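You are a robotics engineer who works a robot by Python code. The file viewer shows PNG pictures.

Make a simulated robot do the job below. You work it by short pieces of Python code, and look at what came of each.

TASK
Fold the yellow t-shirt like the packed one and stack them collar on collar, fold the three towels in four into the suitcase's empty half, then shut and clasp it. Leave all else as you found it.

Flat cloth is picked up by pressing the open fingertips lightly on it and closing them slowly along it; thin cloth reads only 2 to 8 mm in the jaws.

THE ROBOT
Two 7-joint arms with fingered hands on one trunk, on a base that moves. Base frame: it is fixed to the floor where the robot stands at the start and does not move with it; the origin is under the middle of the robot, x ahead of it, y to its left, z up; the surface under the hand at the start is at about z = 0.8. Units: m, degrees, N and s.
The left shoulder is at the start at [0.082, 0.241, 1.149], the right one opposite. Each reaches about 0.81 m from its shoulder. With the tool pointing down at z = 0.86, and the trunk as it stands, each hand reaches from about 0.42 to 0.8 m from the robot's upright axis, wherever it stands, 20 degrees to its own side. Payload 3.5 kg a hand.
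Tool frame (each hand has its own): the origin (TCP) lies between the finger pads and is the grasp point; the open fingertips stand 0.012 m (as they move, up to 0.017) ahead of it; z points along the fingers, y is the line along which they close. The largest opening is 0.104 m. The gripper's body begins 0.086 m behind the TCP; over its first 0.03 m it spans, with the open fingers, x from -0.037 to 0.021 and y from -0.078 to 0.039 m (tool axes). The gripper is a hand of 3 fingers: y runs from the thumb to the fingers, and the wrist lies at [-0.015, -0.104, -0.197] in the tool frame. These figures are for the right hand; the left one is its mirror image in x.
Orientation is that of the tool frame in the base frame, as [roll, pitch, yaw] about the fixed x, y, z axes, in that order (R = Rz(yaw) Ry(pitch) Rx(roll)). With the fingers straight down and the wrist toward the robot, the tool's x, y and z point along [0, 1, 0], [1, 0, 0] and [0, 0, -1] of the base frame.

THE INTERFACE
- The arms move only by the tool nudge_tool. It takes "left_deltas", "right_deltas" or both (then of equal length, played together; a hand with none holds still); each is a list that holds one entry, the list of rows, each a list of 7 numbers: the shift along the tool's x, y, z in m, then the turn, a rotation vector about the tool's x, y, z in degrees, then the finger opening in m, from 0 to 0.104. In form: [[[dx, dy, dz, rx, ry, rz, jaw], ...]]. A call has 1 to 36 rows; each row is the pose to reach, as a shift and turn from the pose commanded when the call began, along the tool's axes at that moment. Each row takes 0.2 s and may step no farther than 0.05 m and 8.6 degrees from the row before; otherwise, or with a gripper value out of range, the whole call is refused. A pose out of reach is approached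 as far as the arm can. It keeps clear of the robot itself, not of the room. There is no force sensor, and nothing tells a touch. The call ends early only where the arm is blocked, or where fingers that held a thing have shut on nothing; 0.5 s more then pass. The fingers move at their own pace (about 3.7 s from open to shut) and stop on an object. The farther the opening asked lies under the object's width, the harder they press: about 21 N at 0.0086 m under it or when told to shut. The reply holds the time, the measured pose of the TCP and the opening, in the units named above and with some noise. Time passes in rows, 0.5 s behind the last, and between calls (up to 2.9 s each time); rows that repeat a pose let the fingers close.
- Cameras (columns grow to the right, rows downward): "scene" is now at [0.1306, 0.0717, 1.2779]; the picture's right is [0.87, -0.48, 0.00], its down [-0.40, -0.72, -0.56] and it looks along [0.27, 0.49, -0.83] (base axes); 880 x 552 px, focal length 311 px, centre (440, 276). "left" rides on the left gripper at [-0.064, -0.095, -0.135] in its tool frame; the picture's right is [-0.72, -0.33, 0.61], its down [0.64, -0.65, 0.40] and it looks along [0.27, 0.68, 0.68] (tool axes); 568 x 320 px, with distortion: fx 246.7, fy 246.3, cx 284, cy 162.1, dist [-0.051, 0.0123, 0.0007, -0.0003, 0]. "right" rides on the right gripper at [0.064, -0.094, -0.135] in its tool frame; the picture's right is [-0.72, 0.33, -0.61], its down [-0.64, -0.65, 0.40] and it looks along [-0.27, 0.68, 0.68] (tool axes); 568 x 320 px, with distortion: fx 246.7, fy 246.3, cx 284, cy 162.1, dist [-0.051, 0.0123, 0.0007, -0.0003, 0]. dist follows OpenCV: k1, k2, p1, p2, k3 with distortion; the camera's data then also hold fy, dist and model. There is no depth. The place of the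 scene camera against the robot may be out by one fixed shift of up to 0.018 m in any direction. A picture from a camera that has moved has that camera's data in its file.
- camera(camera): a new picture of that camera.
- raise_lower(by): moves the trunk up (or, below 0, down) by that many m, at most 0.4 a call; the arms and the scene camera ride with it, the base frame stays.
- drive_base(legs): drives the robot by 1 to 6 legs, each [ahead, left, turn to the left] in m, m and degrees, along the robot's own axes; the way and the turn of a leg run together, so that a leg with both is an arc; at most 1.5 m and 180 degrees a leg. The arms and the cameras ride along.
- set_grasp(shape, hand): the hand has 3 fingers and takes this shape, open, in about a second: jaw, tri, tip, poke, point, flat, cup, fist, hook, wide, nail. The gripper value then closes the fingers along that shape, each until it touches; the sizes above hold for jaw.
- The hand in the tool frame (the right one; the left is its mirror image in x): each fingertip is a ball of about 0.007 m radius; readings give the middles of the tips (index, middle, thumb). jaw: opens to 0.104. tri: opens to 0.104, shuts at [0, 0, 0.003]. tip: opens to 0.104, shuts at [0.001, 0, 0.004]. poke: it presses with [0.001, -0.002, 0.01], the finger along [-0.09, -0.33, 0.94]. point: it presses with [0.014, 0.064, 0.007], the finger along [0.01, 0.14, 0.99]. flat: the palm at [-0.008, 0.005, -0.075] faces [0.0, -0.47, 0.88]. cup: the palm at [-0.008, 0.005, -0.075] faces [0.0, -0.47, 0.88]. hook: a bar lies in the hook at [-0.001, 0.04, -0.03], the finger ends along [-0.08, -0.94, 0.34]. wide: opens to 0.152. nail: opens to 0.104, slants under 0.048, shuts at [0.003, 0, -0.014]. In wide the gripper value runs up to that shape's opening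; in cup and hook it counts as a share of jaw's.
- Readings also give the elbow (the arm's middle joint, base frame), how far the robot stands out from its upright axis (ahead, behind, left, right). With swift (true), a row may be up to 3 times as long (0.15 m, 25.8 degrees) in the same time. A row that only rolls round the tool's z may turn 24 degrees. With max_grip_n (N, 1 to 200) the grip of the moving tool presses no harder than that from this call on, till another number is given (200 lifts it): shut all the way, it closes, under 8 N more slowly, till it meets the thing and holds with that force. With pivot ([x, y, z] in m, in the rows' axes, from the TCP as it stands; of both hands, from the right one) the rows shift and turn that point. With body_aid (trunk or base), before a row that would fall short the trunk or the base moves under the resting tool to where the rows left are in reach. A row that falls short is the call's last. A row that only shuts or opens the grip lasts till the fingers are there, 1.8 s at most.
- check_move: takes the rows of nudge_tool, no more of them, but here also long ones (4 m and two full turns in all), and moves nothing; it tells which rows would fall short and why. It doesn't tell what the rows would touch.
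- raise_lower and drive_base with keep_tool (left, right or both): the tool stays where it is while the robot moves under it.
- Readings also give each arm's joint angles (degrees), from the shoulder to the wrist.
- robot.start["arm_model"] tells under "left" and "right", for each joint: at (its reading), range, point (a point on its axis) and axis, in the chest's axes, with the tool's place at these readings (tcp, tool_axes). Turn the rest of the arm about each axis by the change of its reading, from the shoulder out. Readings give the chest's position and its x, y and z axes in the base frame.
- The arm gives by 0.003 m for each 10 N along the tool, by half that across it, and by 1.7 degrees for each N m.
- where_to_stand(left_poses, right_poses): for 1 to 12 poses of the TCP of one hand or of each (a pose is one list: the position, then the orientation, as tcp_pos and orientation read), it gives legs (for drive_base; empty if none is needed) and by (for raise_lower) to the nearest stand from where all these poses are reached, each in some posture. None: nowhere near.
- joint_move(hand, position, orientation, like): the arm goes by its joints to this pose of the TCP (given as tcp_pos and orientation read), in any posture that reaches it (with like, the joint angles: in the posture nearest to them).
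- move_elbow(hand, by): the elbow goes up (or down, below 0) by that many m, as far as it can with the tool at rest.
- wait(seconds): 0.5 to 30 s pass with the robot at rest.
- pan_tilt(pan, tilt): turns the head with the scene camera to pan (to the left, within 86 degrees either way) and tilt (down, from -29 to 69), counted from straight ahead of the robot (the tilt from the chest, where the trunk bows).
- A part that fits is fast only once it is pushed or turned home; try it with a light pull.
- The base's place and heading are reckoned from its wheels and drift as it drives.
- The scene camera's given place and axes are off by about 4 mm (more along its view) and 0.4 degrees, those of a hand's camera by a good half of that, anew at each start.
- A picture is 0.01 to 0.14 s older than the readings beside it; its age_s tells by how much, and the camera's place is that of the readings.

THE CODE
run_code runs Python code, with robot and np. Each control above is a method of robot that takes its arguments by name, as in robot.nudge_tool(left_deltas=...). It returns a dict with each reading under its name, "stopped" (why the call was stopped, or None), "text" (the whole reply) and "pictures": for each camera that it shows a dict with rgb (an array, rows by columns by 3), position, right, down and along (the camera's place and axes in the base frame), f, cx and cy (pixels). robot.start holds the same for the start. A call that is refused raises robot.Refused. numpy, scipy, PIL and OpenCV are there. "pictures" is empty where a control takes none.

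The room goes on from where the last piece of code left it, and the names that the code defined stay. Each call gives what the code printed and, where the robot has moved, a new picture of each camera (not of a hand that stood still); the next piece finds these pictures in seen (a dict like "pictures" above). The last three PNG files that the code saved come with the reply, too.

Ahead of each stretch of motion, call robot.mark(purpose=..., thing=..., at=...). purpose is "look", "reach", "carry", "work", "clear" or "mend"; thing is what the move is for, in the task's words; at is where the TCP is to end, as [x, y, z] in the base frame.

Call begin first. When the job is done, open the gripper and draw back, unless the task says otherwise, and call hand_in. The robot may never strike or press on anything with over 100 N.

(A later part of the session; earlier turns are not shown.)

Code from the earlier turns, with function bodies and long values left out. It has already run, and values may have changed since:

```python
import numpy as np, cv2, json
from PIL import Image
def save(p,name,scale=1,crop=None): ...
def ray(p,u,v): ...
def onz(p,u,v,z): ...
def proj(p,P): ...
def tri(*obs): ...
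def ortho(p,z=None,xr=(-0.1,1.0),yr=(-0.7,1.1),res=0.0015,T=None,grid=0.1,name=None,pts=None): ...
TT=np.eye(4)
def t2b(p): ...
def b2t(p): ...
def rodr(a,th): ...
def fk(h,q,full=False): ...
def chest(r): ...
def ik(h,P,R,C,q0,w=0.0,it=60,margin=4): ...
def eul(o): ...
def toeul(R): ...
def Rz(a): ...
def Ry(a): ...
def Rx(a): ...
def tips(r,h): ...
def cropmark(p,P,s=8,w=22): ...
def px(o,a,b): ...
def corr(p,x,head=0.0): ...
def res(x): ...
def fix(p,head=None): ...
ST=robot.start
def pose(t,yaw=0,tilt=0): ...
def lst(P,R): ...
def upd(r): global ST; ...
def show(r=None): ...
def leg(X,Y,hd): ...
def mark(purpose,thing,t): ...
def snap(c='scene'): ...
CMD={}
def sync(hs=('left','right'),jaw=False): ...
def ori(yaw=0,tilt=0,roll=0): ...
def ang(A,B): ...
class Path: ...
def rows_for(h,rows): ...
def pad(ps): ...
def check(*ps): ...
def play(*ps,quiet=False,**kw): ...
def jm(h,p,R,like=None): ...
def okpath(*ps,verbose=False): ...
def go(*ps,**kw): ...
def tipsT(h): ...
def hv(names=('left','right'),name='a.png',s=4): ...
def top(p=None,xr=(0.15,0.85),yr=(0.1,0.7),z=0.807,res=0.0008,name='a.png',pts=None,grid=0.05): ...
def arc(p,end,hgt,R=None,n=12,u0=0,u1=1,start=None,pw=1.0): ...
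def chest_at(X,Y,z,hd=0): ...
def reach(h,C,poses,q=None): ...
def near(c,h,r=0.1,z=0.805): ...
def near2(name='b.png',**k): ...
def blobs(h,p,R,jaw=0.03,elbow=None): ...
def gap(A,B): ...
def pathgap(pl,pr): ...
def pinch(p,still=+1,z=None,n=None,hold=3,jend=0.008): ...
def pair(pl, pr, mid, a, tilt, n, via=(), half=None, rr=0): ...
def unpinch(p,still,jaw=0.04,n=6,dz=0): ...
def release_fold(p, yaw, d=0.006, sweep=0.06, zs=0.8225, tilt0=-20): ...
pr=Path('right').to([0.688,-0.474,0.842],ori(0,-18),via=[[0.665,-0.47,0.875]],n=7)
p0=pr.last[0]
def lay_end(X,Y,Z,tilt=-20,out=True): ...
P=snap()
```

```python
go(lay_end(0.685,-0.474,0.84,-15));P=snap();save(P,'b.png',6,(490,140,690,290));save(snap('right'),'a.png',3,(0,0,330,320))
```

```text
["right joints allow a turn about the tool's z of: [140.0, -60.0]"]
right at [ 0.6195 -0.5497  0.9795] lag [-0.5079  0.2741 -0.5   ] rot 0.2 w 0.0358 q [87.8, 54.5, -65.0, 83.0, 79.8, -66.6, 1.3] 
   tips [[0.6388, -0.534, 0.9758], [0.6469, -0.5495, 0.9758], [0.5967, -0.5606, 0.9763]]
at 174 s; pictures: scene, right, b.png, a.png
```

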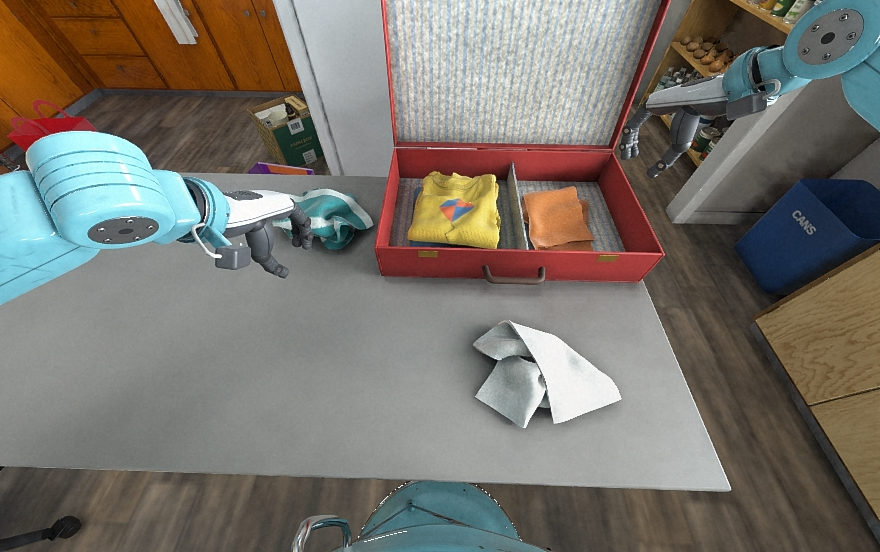

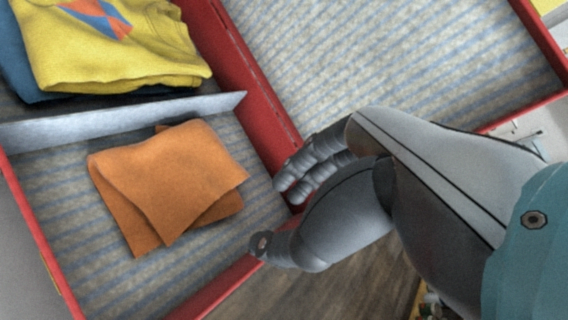

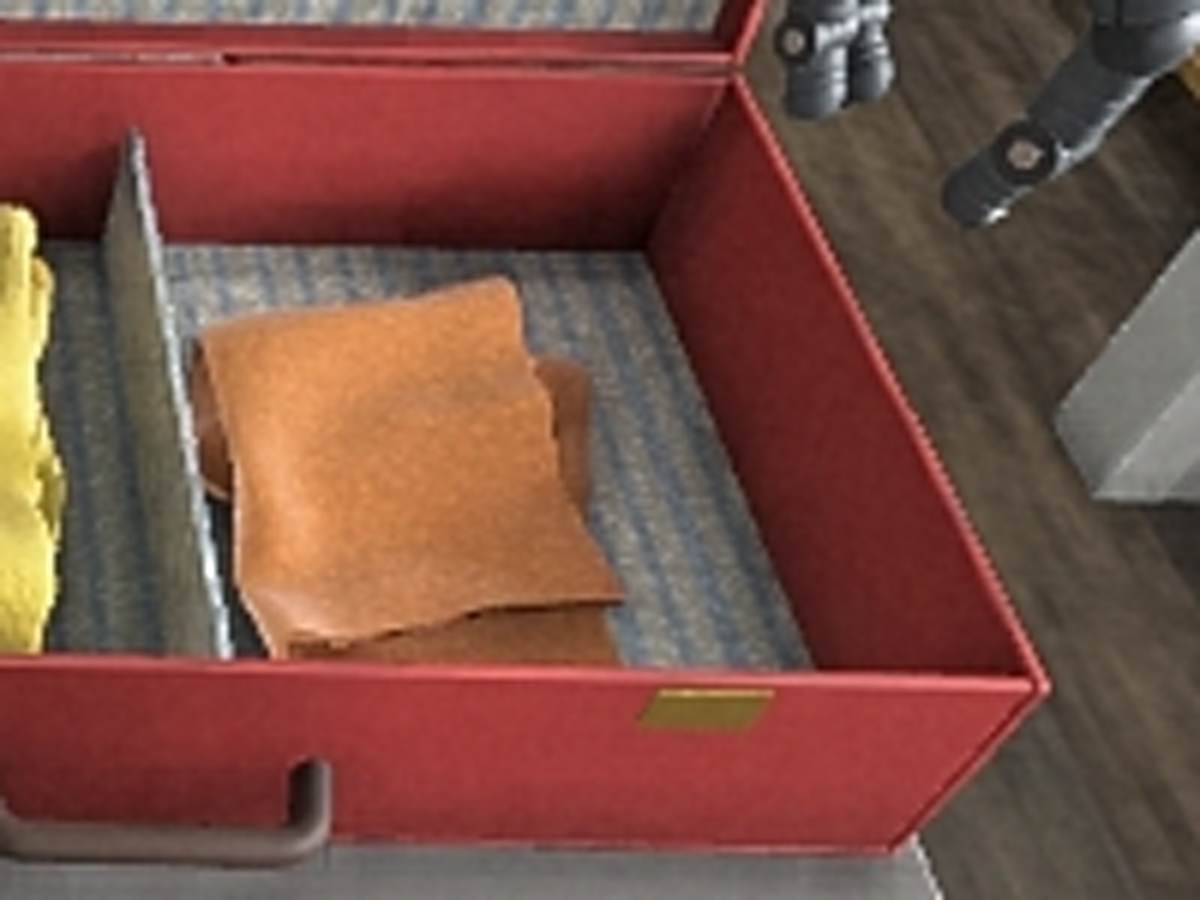

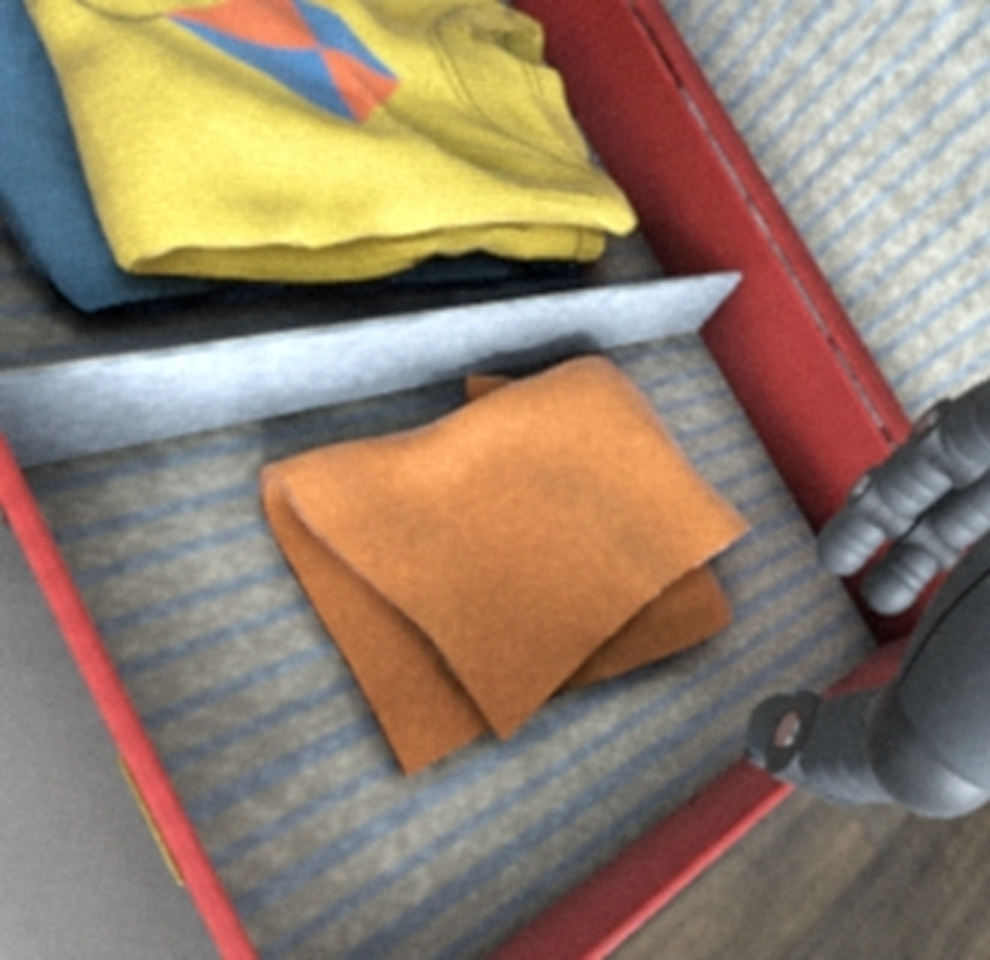

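```python
HR=snap('right')
def sp(a,b): return (P,490+a/6-0.4,140+b/6-0.4)
def hp(a,b): return (HR,a/3-0.33,b/3-0.33)
for nm,o in [('top corner',[sp(622,600),hp(502,742)]),('far right top',[sp(512,278),hp(750,528)]),('far right low',[sp(588,368),hp(733,622)]),('far left top',[sp(202,335),hp(590,355)]),('left low',[sp(222,497),hp(467,377)])]:
    X,e=tri(*o);print(nm,b2t(X),np.round(e,4))
print(b2t(onz(*hp(408,775),0.81)),b2t(onz(*hp(263,468),0.815)))
a=ortho(HR,z=0.815,xr=(0.50,0.80),yr=(-0.60,-0.33),res=0.0005,T=TT,grid=0.02);b=ortho(P,z=0.815,xr=(0.50,0.80),yr=(-0.60,-0.33),res=0.0005,T=TT,grid=0.02)
Image.fromarray(np.hstack([a,b])).save('a.png')
im=HR['rgb'][100:275,70:265].astype(float);im=np.clip(255*(im/255)**0.7,0,255).astype(np.uint8);save(im,'b.png',6)
```

```text
top corner [ 0.5973 -0.5342  0.8114] [0.0001 0.0001]
far right top [ 0.7154 -0.5101  0.8522] [0.0019 0.0019]
far right low [ 0.7005 -0.5431  0.8249] [0.0025 0.0025]
far left top [ 0.7018 -0.4027  0.8349] [0.0003 0.0003]
left low [ 0.6422 -0.4004  0.8236] [0.0083 0.0083]
[ 0.5662 -0.5273  0.81  ] [ 0.571  -0.4074  0.815 ]
at 174 s; pictures: a.png, b.png
```

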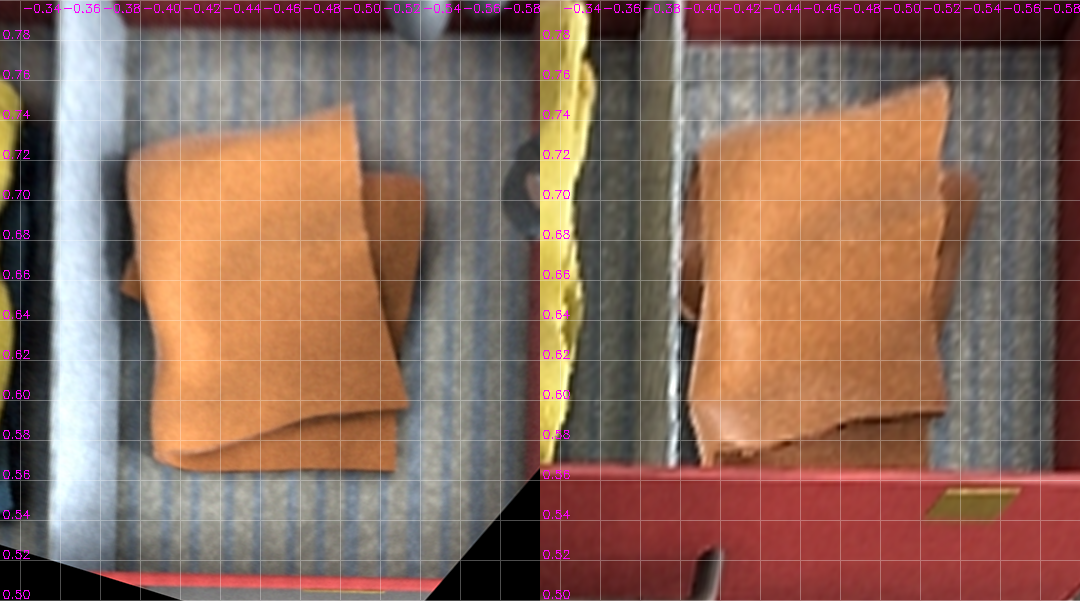

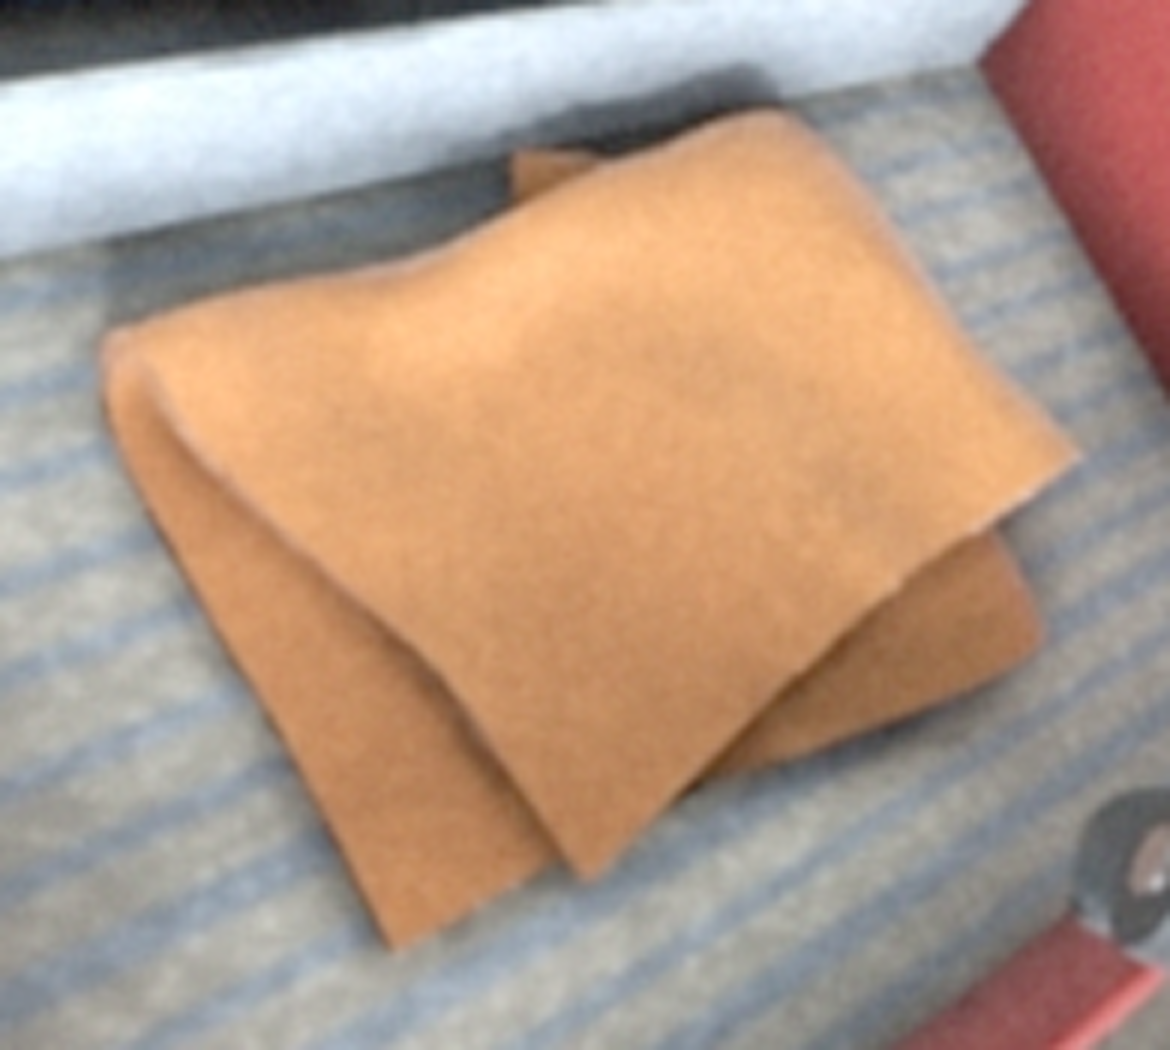

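```python
mark('mend','orange towel',[0.595,-0.467,0.818]);sync()
pr=Path('right').to([0.596,-0.467,0.842],ori(0,0),0.032,via=[[0.60,-0.485,0.91]],n=8);go(pr);sync(['right'])
pr=Path('right').to([0.596,-0.467,0.8185],n=4).hold(1);go(pr)
```

```text
["right joints allow a turn about the tool's z of: [120.0, -100.0]"]
right at [ 0.5962 -0.4666  0.8424] lag [0.226  0.3643 0.4   ] rot 0.3 w 0.0333 q [75.8, 47.1, -75.9, 97.2, 43.4, -64.8, 56.3] 
   tips [[0.6193, -0.4605, 0.8383], [0.6195, -0.4777, 0.8382], [0.573, -0.4663, 0.8397]]
["right joints allow a turn about the tool's z of: [120.0, -100.0]"]
right at [ 0.5976 -0.4667  0.8254] lag [1.6179 0.3141 6.9   ] rot 0.7 w 0.0334 q [73.6, 46.5, -76.1, 95.7, 40.8, -62.3, 57.0] 
   tips [[0.6208, -0.4605, 0.8216], [0.6198, -0.4779, 0.823], [0.5744, -0.4664, 0.8225]]
at 177 s; pictures: scene, right
```

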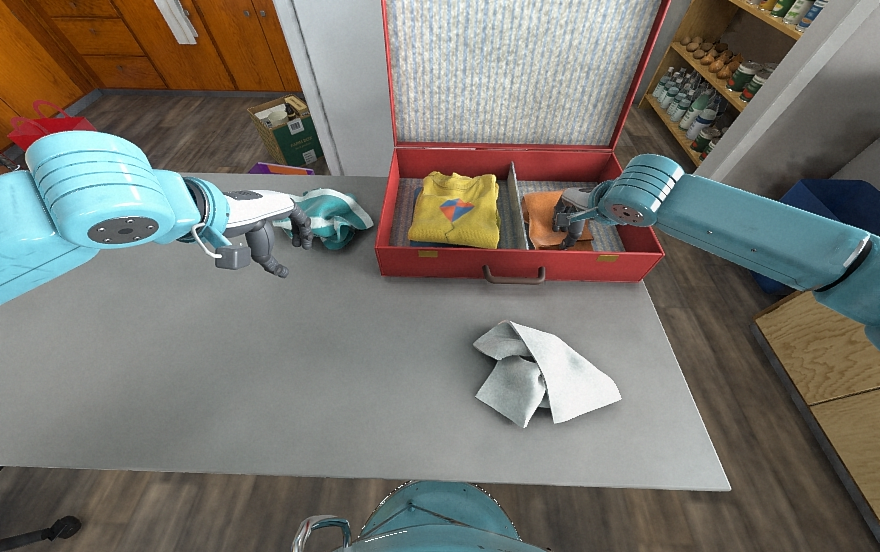

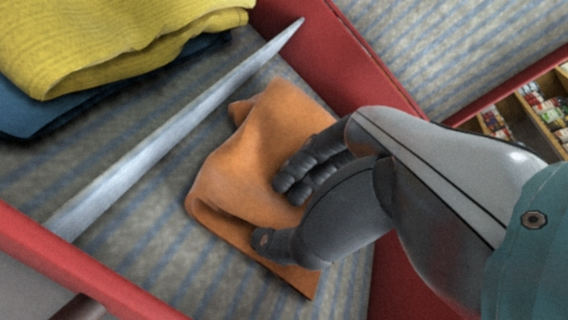

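```python
pr=Path('right').by([0,0,0.0035],n=1);pinch(pr,-0.6,n=7,jend=0.01);go(pr)
pr=Path('right').to([0.64,-0.47,0.96],ori(0,0),via=[[0.60,-0.468,0.89]],n=7);go(pr)
P=snap();save(P,'b.png',5,(490,100,690,290));save(snap('right'),'a.png',3,(60,60,400,320))
```

```text
["right joints allow a turn about the tool's z of: [120.0, -110.0]"]
right at [ 0.5901 -0.4655  0.8256] lag [0.6658 1.4583 3.6   ] rot 0.3 w 0.0053 q [73.3, 47.3, -76.0, 97.7, 40.8, -63.3, 57.7] 
   tips [[0.5997, -0.4599, 0.8215], [0.5972, -0.4763, 0.8238], [0.5849, -0.4641, 0.8243]]
["right joints allow a turn about the tool's z of: [100.0, -80.0]"]
right at [ 0.6389 -0.4692  0.9596] lag [-1.1475  0.8377 -0.4   ] rot 0.3 w 0.0029 q [88.4, 42.3, -70.3, 88.0, 55.3, -74.3, 44.9] 
   tips [[0.6486, -0.4621, 0.9548], [0.6423, -0.4803, 0.9572], [0.6351, -0.468, 0.959]]
at 183 s; pictures: scene, right, b.png, a.png
```

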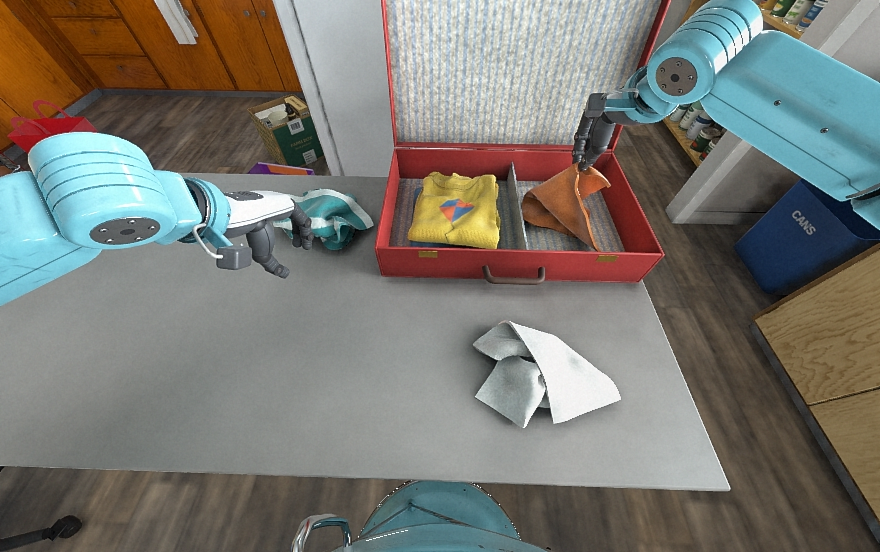

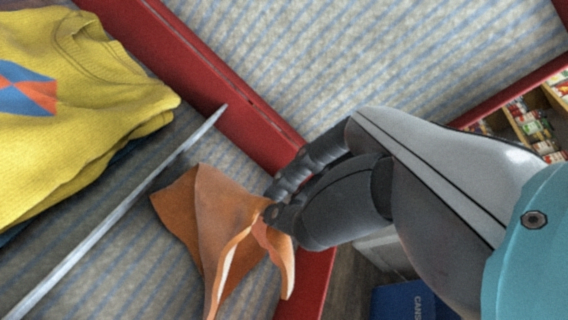

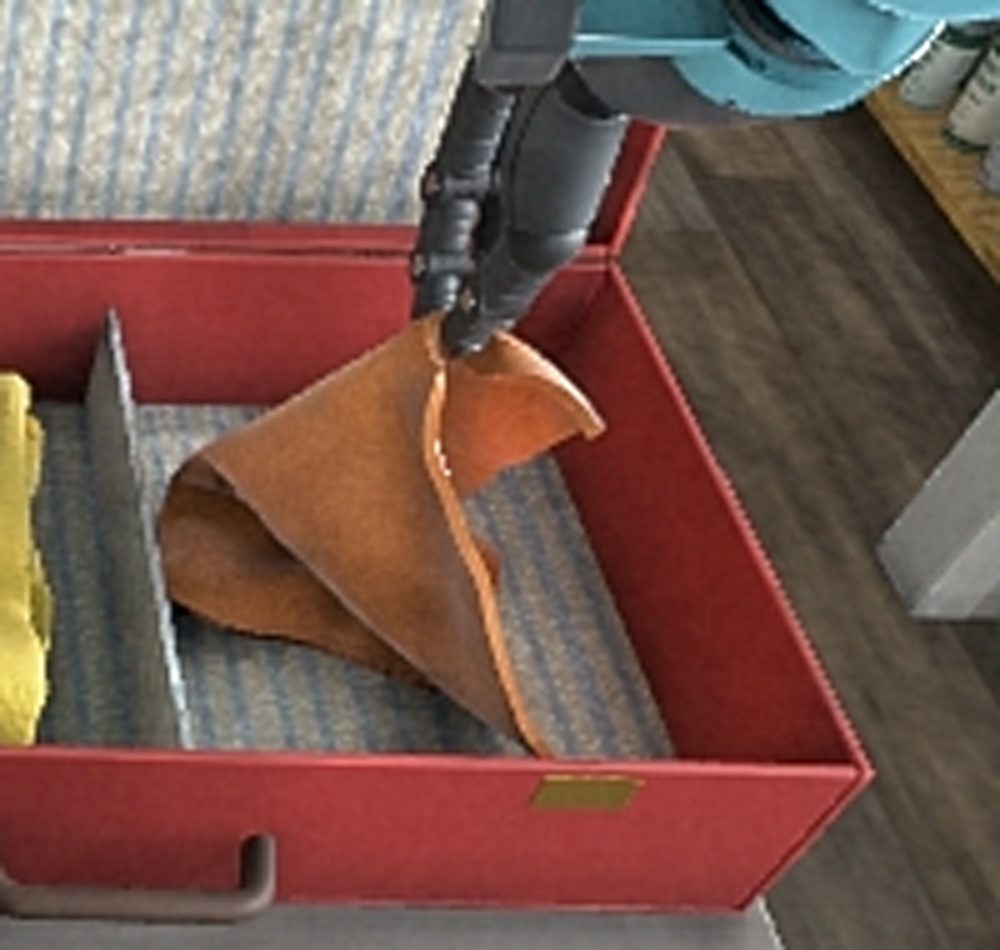

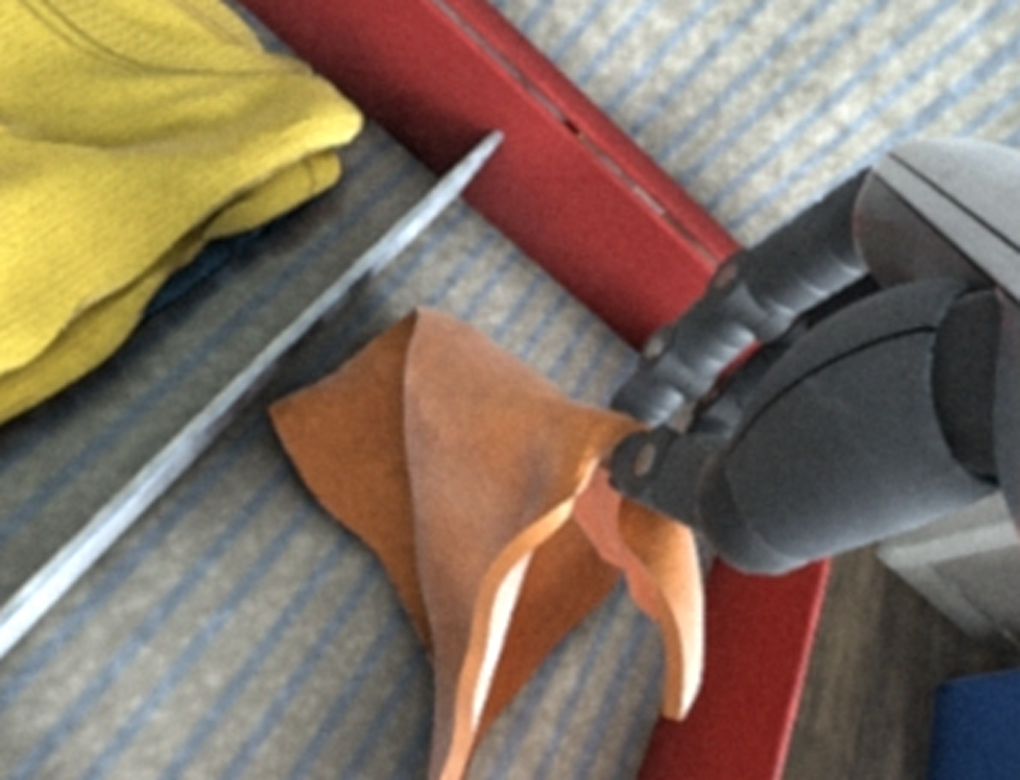

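```python
mark('mend','orange towel: take it out to spread it',[0.40,-0.05,1.14])
upd(robot.raise_lower(by=0.13));sync()
pr=Path('right').to([0.52,-0.36,1.15],ori(0,35),via=[[0.60,-0.46,1.14]],n=8);go(pr)
upd(robot.drive_base(legs=[leg(-0.10,0.03,0)]));show();sync()
P=snap();
```

```text
["right joints allow a turn about the tool's z of: [70.0, -260.0]"]
right at [ 0.5193 -0.3593  1.1518] lag [-0.7468  0.6669  1.8   ] rot 0.2 w 0.0029 q [55.2, 32.6, -52.5, 130.3, 1.0, -92.5, 59.5] 
   tips [[0.53, -0.3523, 1.1535], [0.5235, -0.3704, 1.1519], [0.5165, -0.3581, 1.1491]]
left t [0.3726 0.2498 1.0495] o [179.8, 0.1, 97.5] w 0.0402 q [49.3, 51.3, -41.2, 122.8, 48.8, -83.2, 37.6]
right t [ 0.4252 -0.1006  1.1523] o [145.2, -0.2, 112.4] w 0.0029 q [55.3, 32.6, -52.4, 130.3, 1.3, -92.5, 59.4]
t= 189.3 base [-0.0997  0.0286] 22.7 chest [-0.0723  0.0325  1.2789] pitch 4.4 [-0.373, 0.381] [0.55, 0.24, 0.54, 0.46]
at 189 s; pictures: scene, right, left
```

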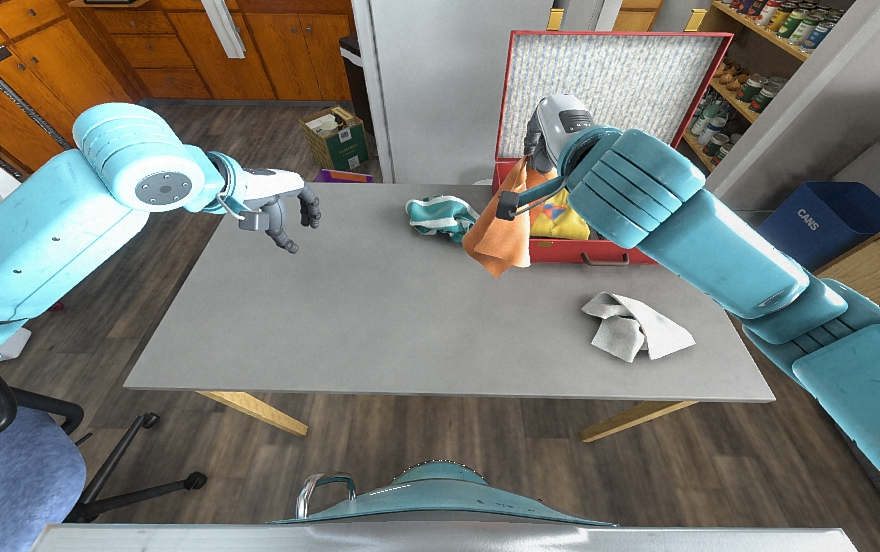

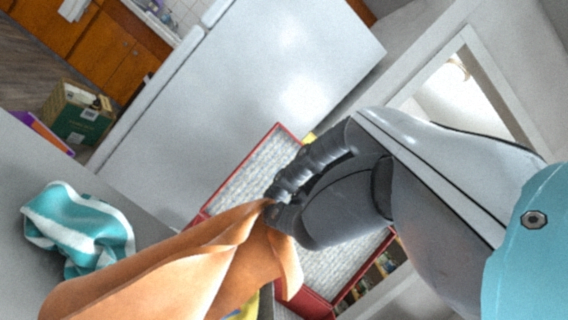

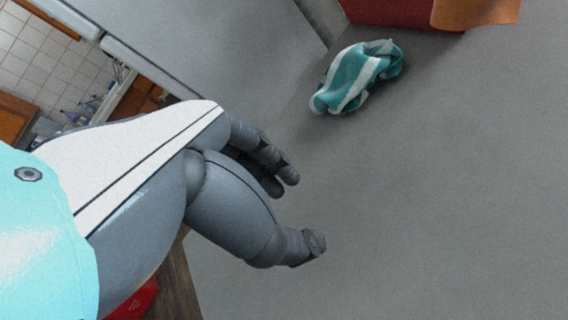

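```python
HR=snap('right');HL=snap('left')
save(P,'a.png',7,(450,145,580,290));save(HR,'b.png',4,(20,170,330,320))
```

```text
at 193 s; pictures: a.png, b.png
```

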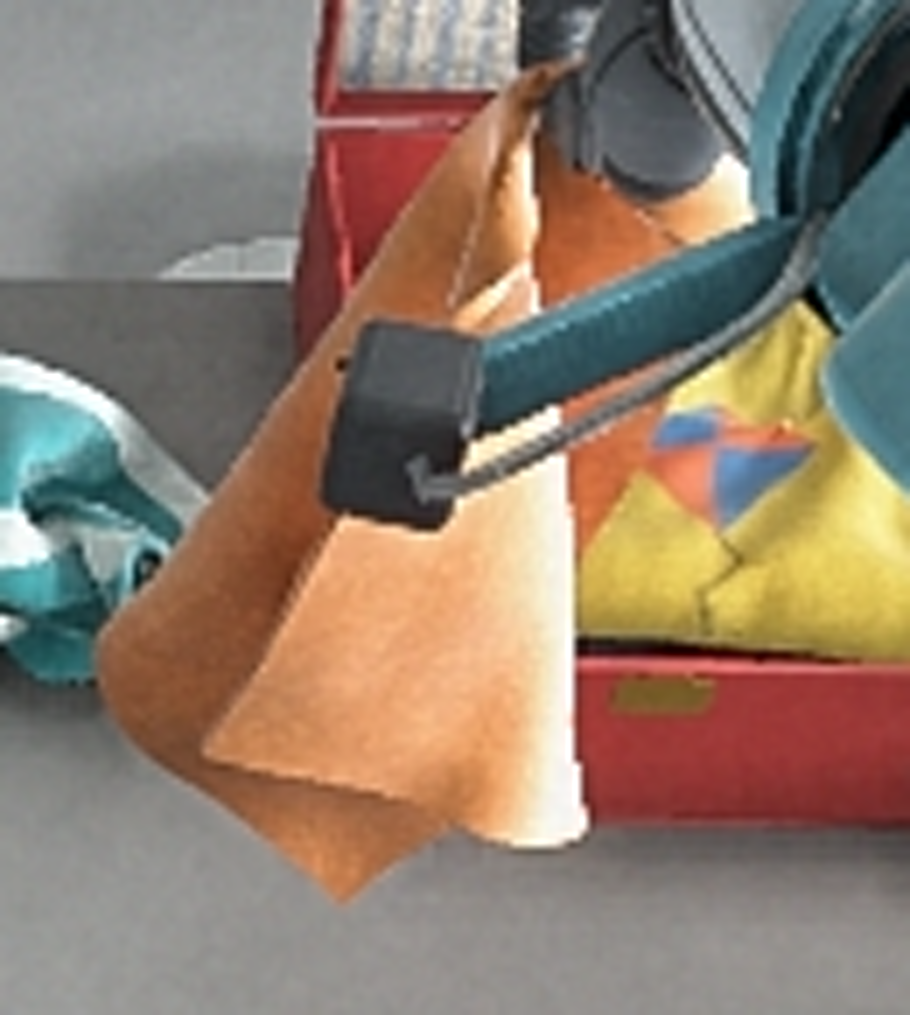

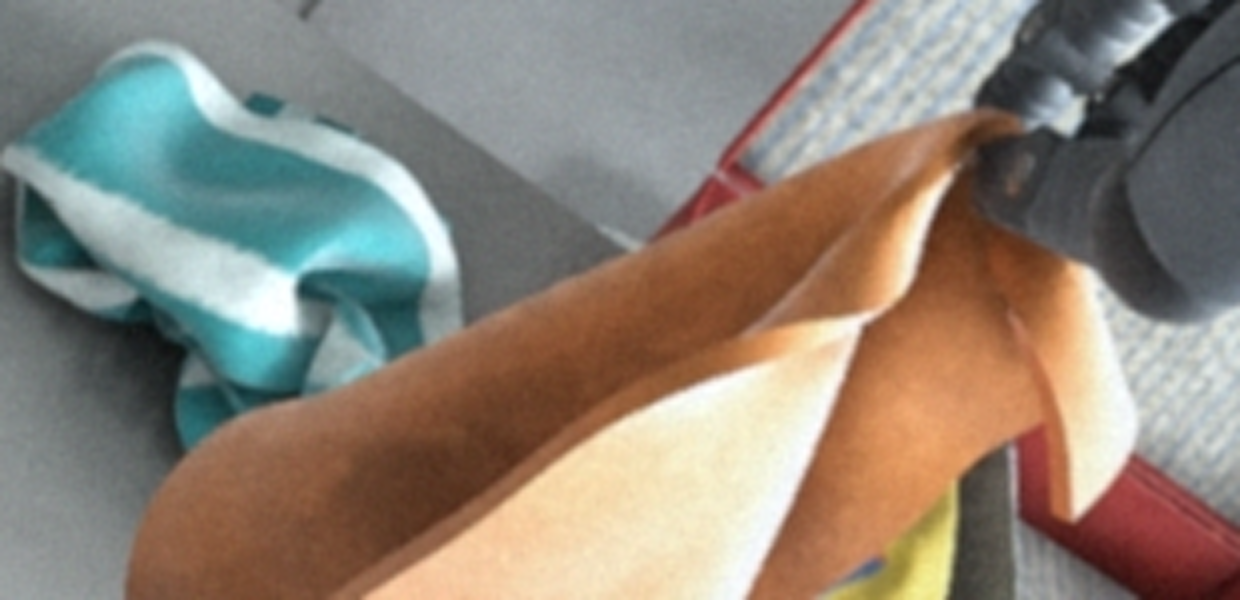

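```python
def onsphere(p,u,v,c,r):
    o,d=ray(p,u,v);o=b2t(o);d=b2t(d);b=d@(o-c);D=b*b-((o-c)@(o-c)-r*r)
    return [o+d*(-b+s*np.sqrt(max(D,0))) for s in (-1,1)]
A=CMD['right'][0]
for r in (0.18,0.195,0.21): print(r,onsphere(P,479,252,A,r))
print('low',onsphere(P,499,274,A,0.31))
print(b2t(tri((P,525,183.5),(HR,20+868/4,170+315/4))[0]))
C=chest(ST)
for R in (ori(0,0,-60),ori(20,0,-70),ori(0,0,-80),ori(-45,40,-30)):
    reach('left',C,[([0.35,0.07,1.0],R),([0.35,-0.05,0.98],R)])
```

```text
0.18 [array([ 0.2697, -0.0135,  1.1269]), array([ 0.3838, -0.036 ,  0.9895])]
0.195 [array([ 0.2525, -0.0101,  1.1476]), array([ 0.401 , -0.0394,  0.9687])]
0.21 [array([ 0.2376, -0.0072,  1.1656]), array([ 0.4159, -0.0424,  0.9507])]
low [array([ 0.1478, -0.0045,  1.2519]), array([ 0.4412, -0.1006,  0.8427])]
[ 0.39   -0.0864  1.132 ]
left [0.35 0.07 1.  ] [ 19.  34. -34. 117.  44. -40.  64.] err 0.000 elbow [0.04 0.43 1.03]
left [ 0.35 -0.05  0.98] [ 23.  15. -46. 107.  23. -42.  74.] err 0.000 elbow [0.06 0.33 1.  ]
left [0.35 0.07 1.  ] [  1.  20. -27. 122.  11. -35.  83.] err 0.000 elbow [-0.04  0.36  0.99]
left [ 0.35 -0.05  0.98] [  7.   4. -41. 109. -14. -35.  96.] err 0.000 elbow [-0.02  0.28  0.98]
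left [0.35 0.07 1.  ] [ 14.  34. -35. 107.  84. -18.  33.] err 0.000 elbow [0.02 0.43 1.03]
left [ 0.35 -0.05  0.98] [ 18.  16. -43.  98.  50. -17.  54.] err 0.000 elbow [0.04 0.34 0.99]
left [0.35 0.07 1.  ] [ 20.  28. -27. 101.  97. -44. -40.] err 0.000 elbow [0.05 0.4  1.02]
left [ 0.35 -0.05  0.98] [ 27.  16. -42.  94.  83. -32. -33.] err 0.000 elbow [0.08 0.34 1.01]
at 193 s; pictures: none, as the robot has not moved
```

```python
mark('reach','orange towel second corner',[0.40,-0.05,0.98])
RG=ori(0,0,-70)
pl=Path('left').to([0.385,0.07,1.01],RG,0.045);go(pl)
HL=snap('left');P=snap();save(HL,'a.png',2.5);save(P,'b.png',6,(400,145,580,290))
```

```text
["left joints allow a turn about the tool's z of: [10.0, -160.0]"]
left at [0.3852 0.0701 1.01  ] lag [0.1855 0.0977 0.    ] rot 0.1 w 0.0442 q [20.1, 29.7, -30.8, 106.1, 63.2, -32.6, 48.4] 
   tips [[0.4155, 0.0643, 1.0141], [0.414, 0.0702, 0.9988], [0.3549, 0.0669, 1.009]]
at 196 s; pictures: scene, left, a.png, b.png
```

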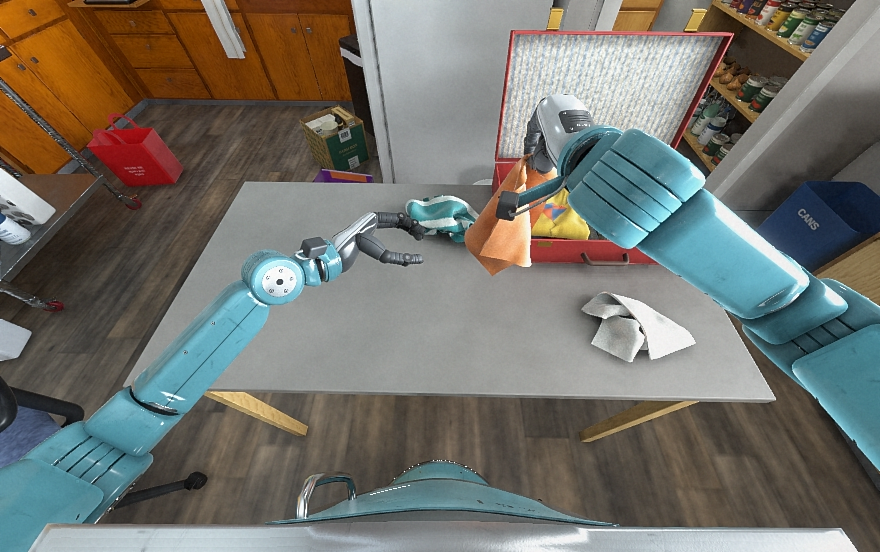

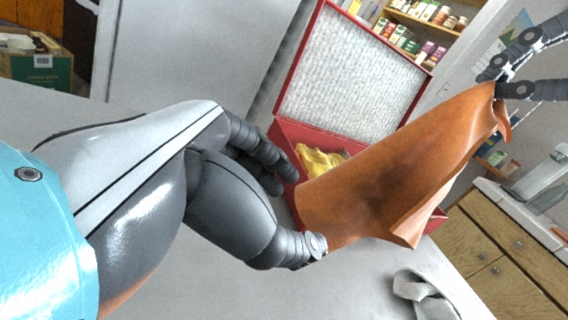

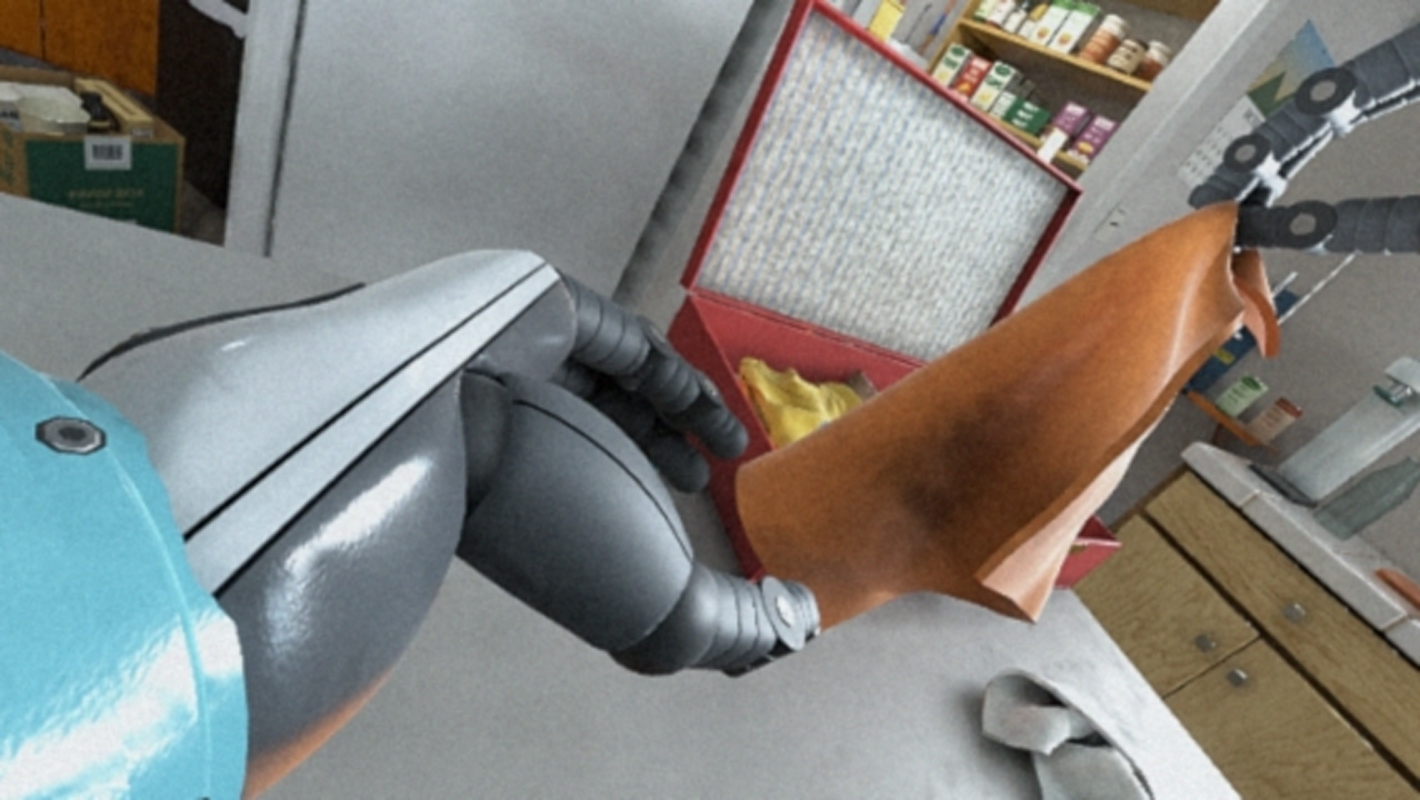

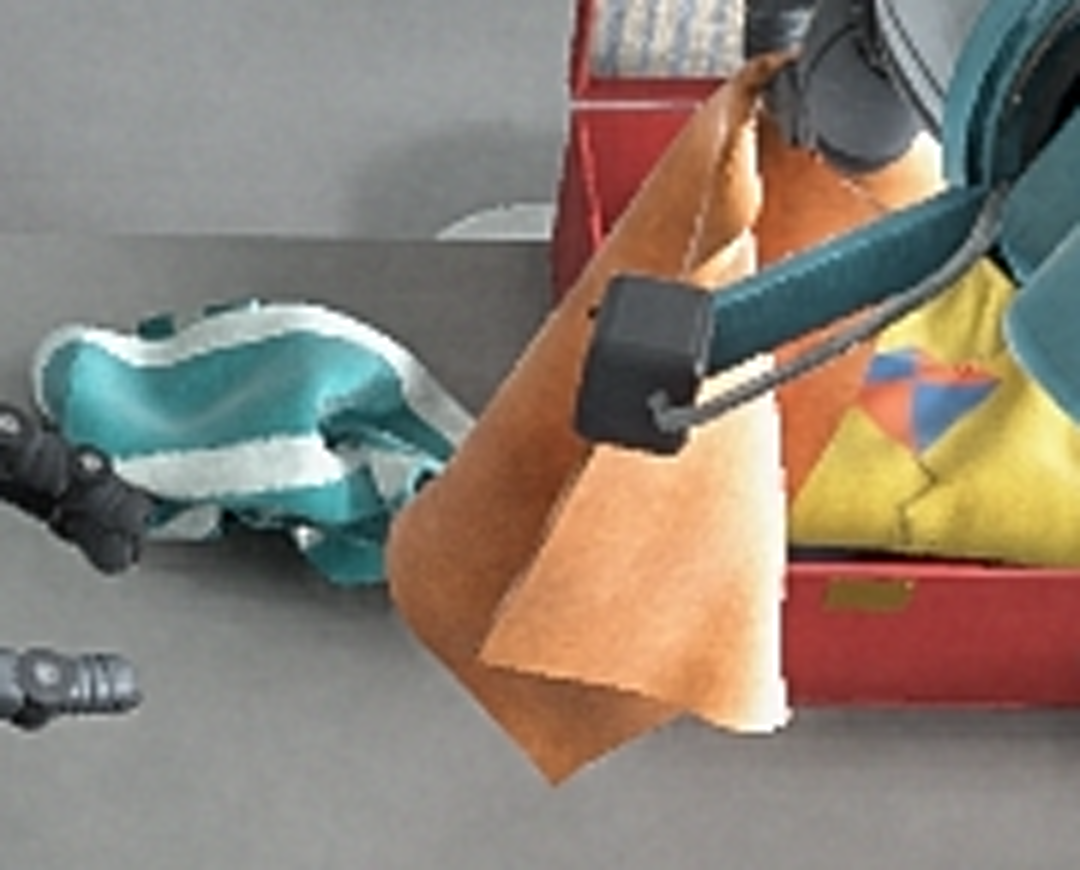

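```python
def sp(a,b): return (P,400+a/6-0.4,145+b/6-0.4)
def hp(a,b): return (HL,a/2.5-0.3,b/2.5-0.3)
for nm,o in [('corner',[sp(480,660),hp(976,578)]),('roll bottom',[sp(785,728),hp(1035,622)]),('lobe',[sp(388,565),hp(740,468)])]:
    X,e=tri(*o);print(nm,b2t(X),np.round(e,4))
# edge: intersect scene rays with the edge line seen by the left camera
def onedge(obs,p,uv1,uv2):
    o,d=ray(*obs);o2,d1=ray(p,*uv1);_,d2=ray(p,*uv2);n=np.cross(d1,d2);return b2t(o+d*((o2-o)@n)/(d@n))
for a in [(535,555),(592,450)]: print(onedge(sp(*a),HL,hp(976,578)[1:],hp(1135,440)[1:]))
```

```text
corner [ 0.3675 -0.0342  1.0058] [0.0024 0.0024]
roll bottom [ 0.3698 -0.1294  0.9692] [0.0013 0.0013]
lobe [ 0.4733 -0.0157  0.9396] [0.0101 0.0101]
[ 0.3728 -0.0457  1.04  ]
[ 0.3757 -0.0558  1.0761]
at 196 s; pictures: none, as the robot has not moved
```

```python
sync()
pl=Path('left').to([0.370,-0.060,1.017],ori(0,0,-72),via=[[0.371,0.0,1.033]],n=7)
for j in (0.036,0.028,0.02,0.012,0.0): pl.hold(1,jaw=j)
pl.hold(4)
pr=Path('right');print(pathgap(pl,pr))
go(pl);hv(['left'])
```

```text
(0.065, 6)
["left joints allow a turn about the tool's z of: [140.0, -70.0]"]
left at [ 0.3695 -0.0603  1.0167] lag [-0.5307 -0.2905 -0.3   ] rot 0.4 w 0.0 q [21.7, 10.5, -38.6, 103.1, 34.7, -35.1, 64.4] 
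   tips [[0.3711, -0.0661, 1.0219], [0.371, -0.0612, 1.0066], [0.36, -0.0644, 1.0169]]
at 203 s; pictures: scene, left, a.png
```

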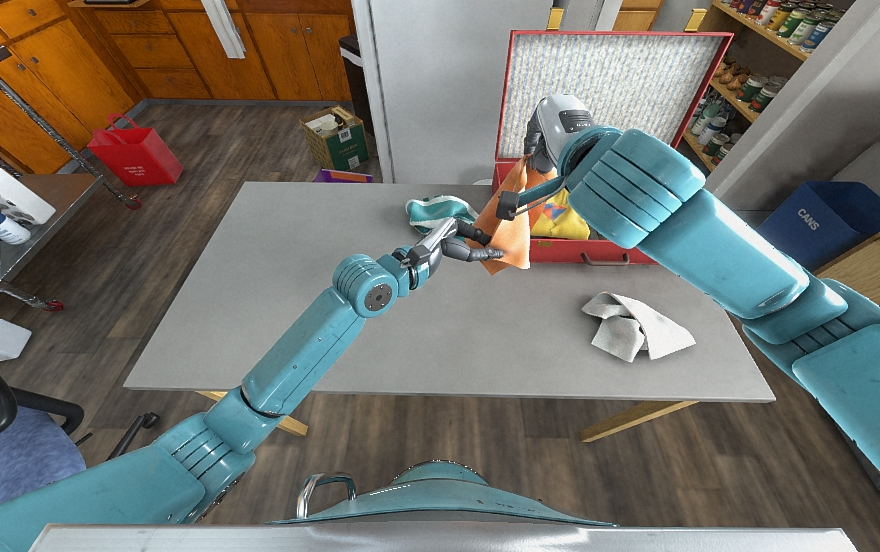

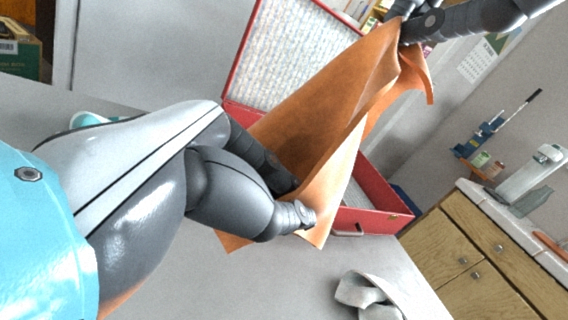

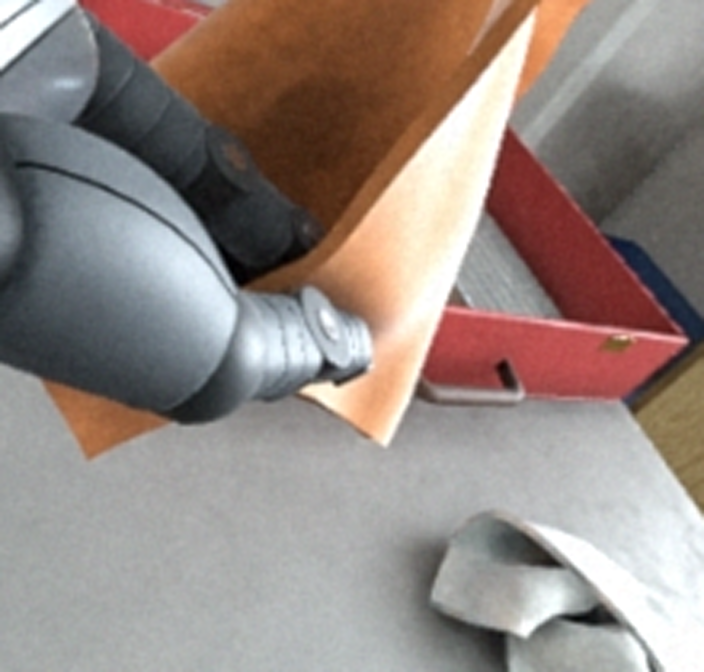

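```python
mark('mend','orange towel: spread it',[0.43,0.10,1.10])
pl=Path('left').to([0.43,0.095,1.10],ori(-20,25,-15),via=[[0.385,0.0,1.04]],n=12)
pr=Path('right').to([0.43,-0.065,1.10],ori(20,25,0),via=[[0.425,-0.10,1.135]],n=12)
print(pathgap(pl,pr),max(np.linalg.norm(a[0]-b[0]) for a,b in zip(pl.rows,pr.rows)))
go(pl,pr);P=snap();save(P,'b.png',5,(350,145,600,340))
```

```text
(0.065, 0) 0.15999999999999998
["left joints allow a turn about the tool's z of: [200.0, -70.0]", "right joints allow a turn about the tool's z of: [60.0, -220.0]"]
left at [0.4297 0.0943 1.0998] lag [-0.2643 -0.744  -0.2   ] rot 0.4 w 0.0 q [47.0, 32.9, -42.1, 118.1, 32.2, -61.9, 41.8] 
   tips [[0.4306, 0.085, 1.0993], [0.4362, 0.1004, 1.0948], [0.4242, 0.0948, 1.0943]]
right at [ 0.4302 -0.065   1.1001] lag [0.1936 0.0081 0.1   ] rot 0.2 w 0.0029 q [54.6, 36.6, -51.7, 122.1, 22.9, -71.3, 46.8] 
   tips [[0.4381, -0.0547, 1.0999], [0.4379, -0.074, 1.0994], [0.4268, -0.0649, 1.098]]
at 206 s; pictures: scene, right, left, b.png
```

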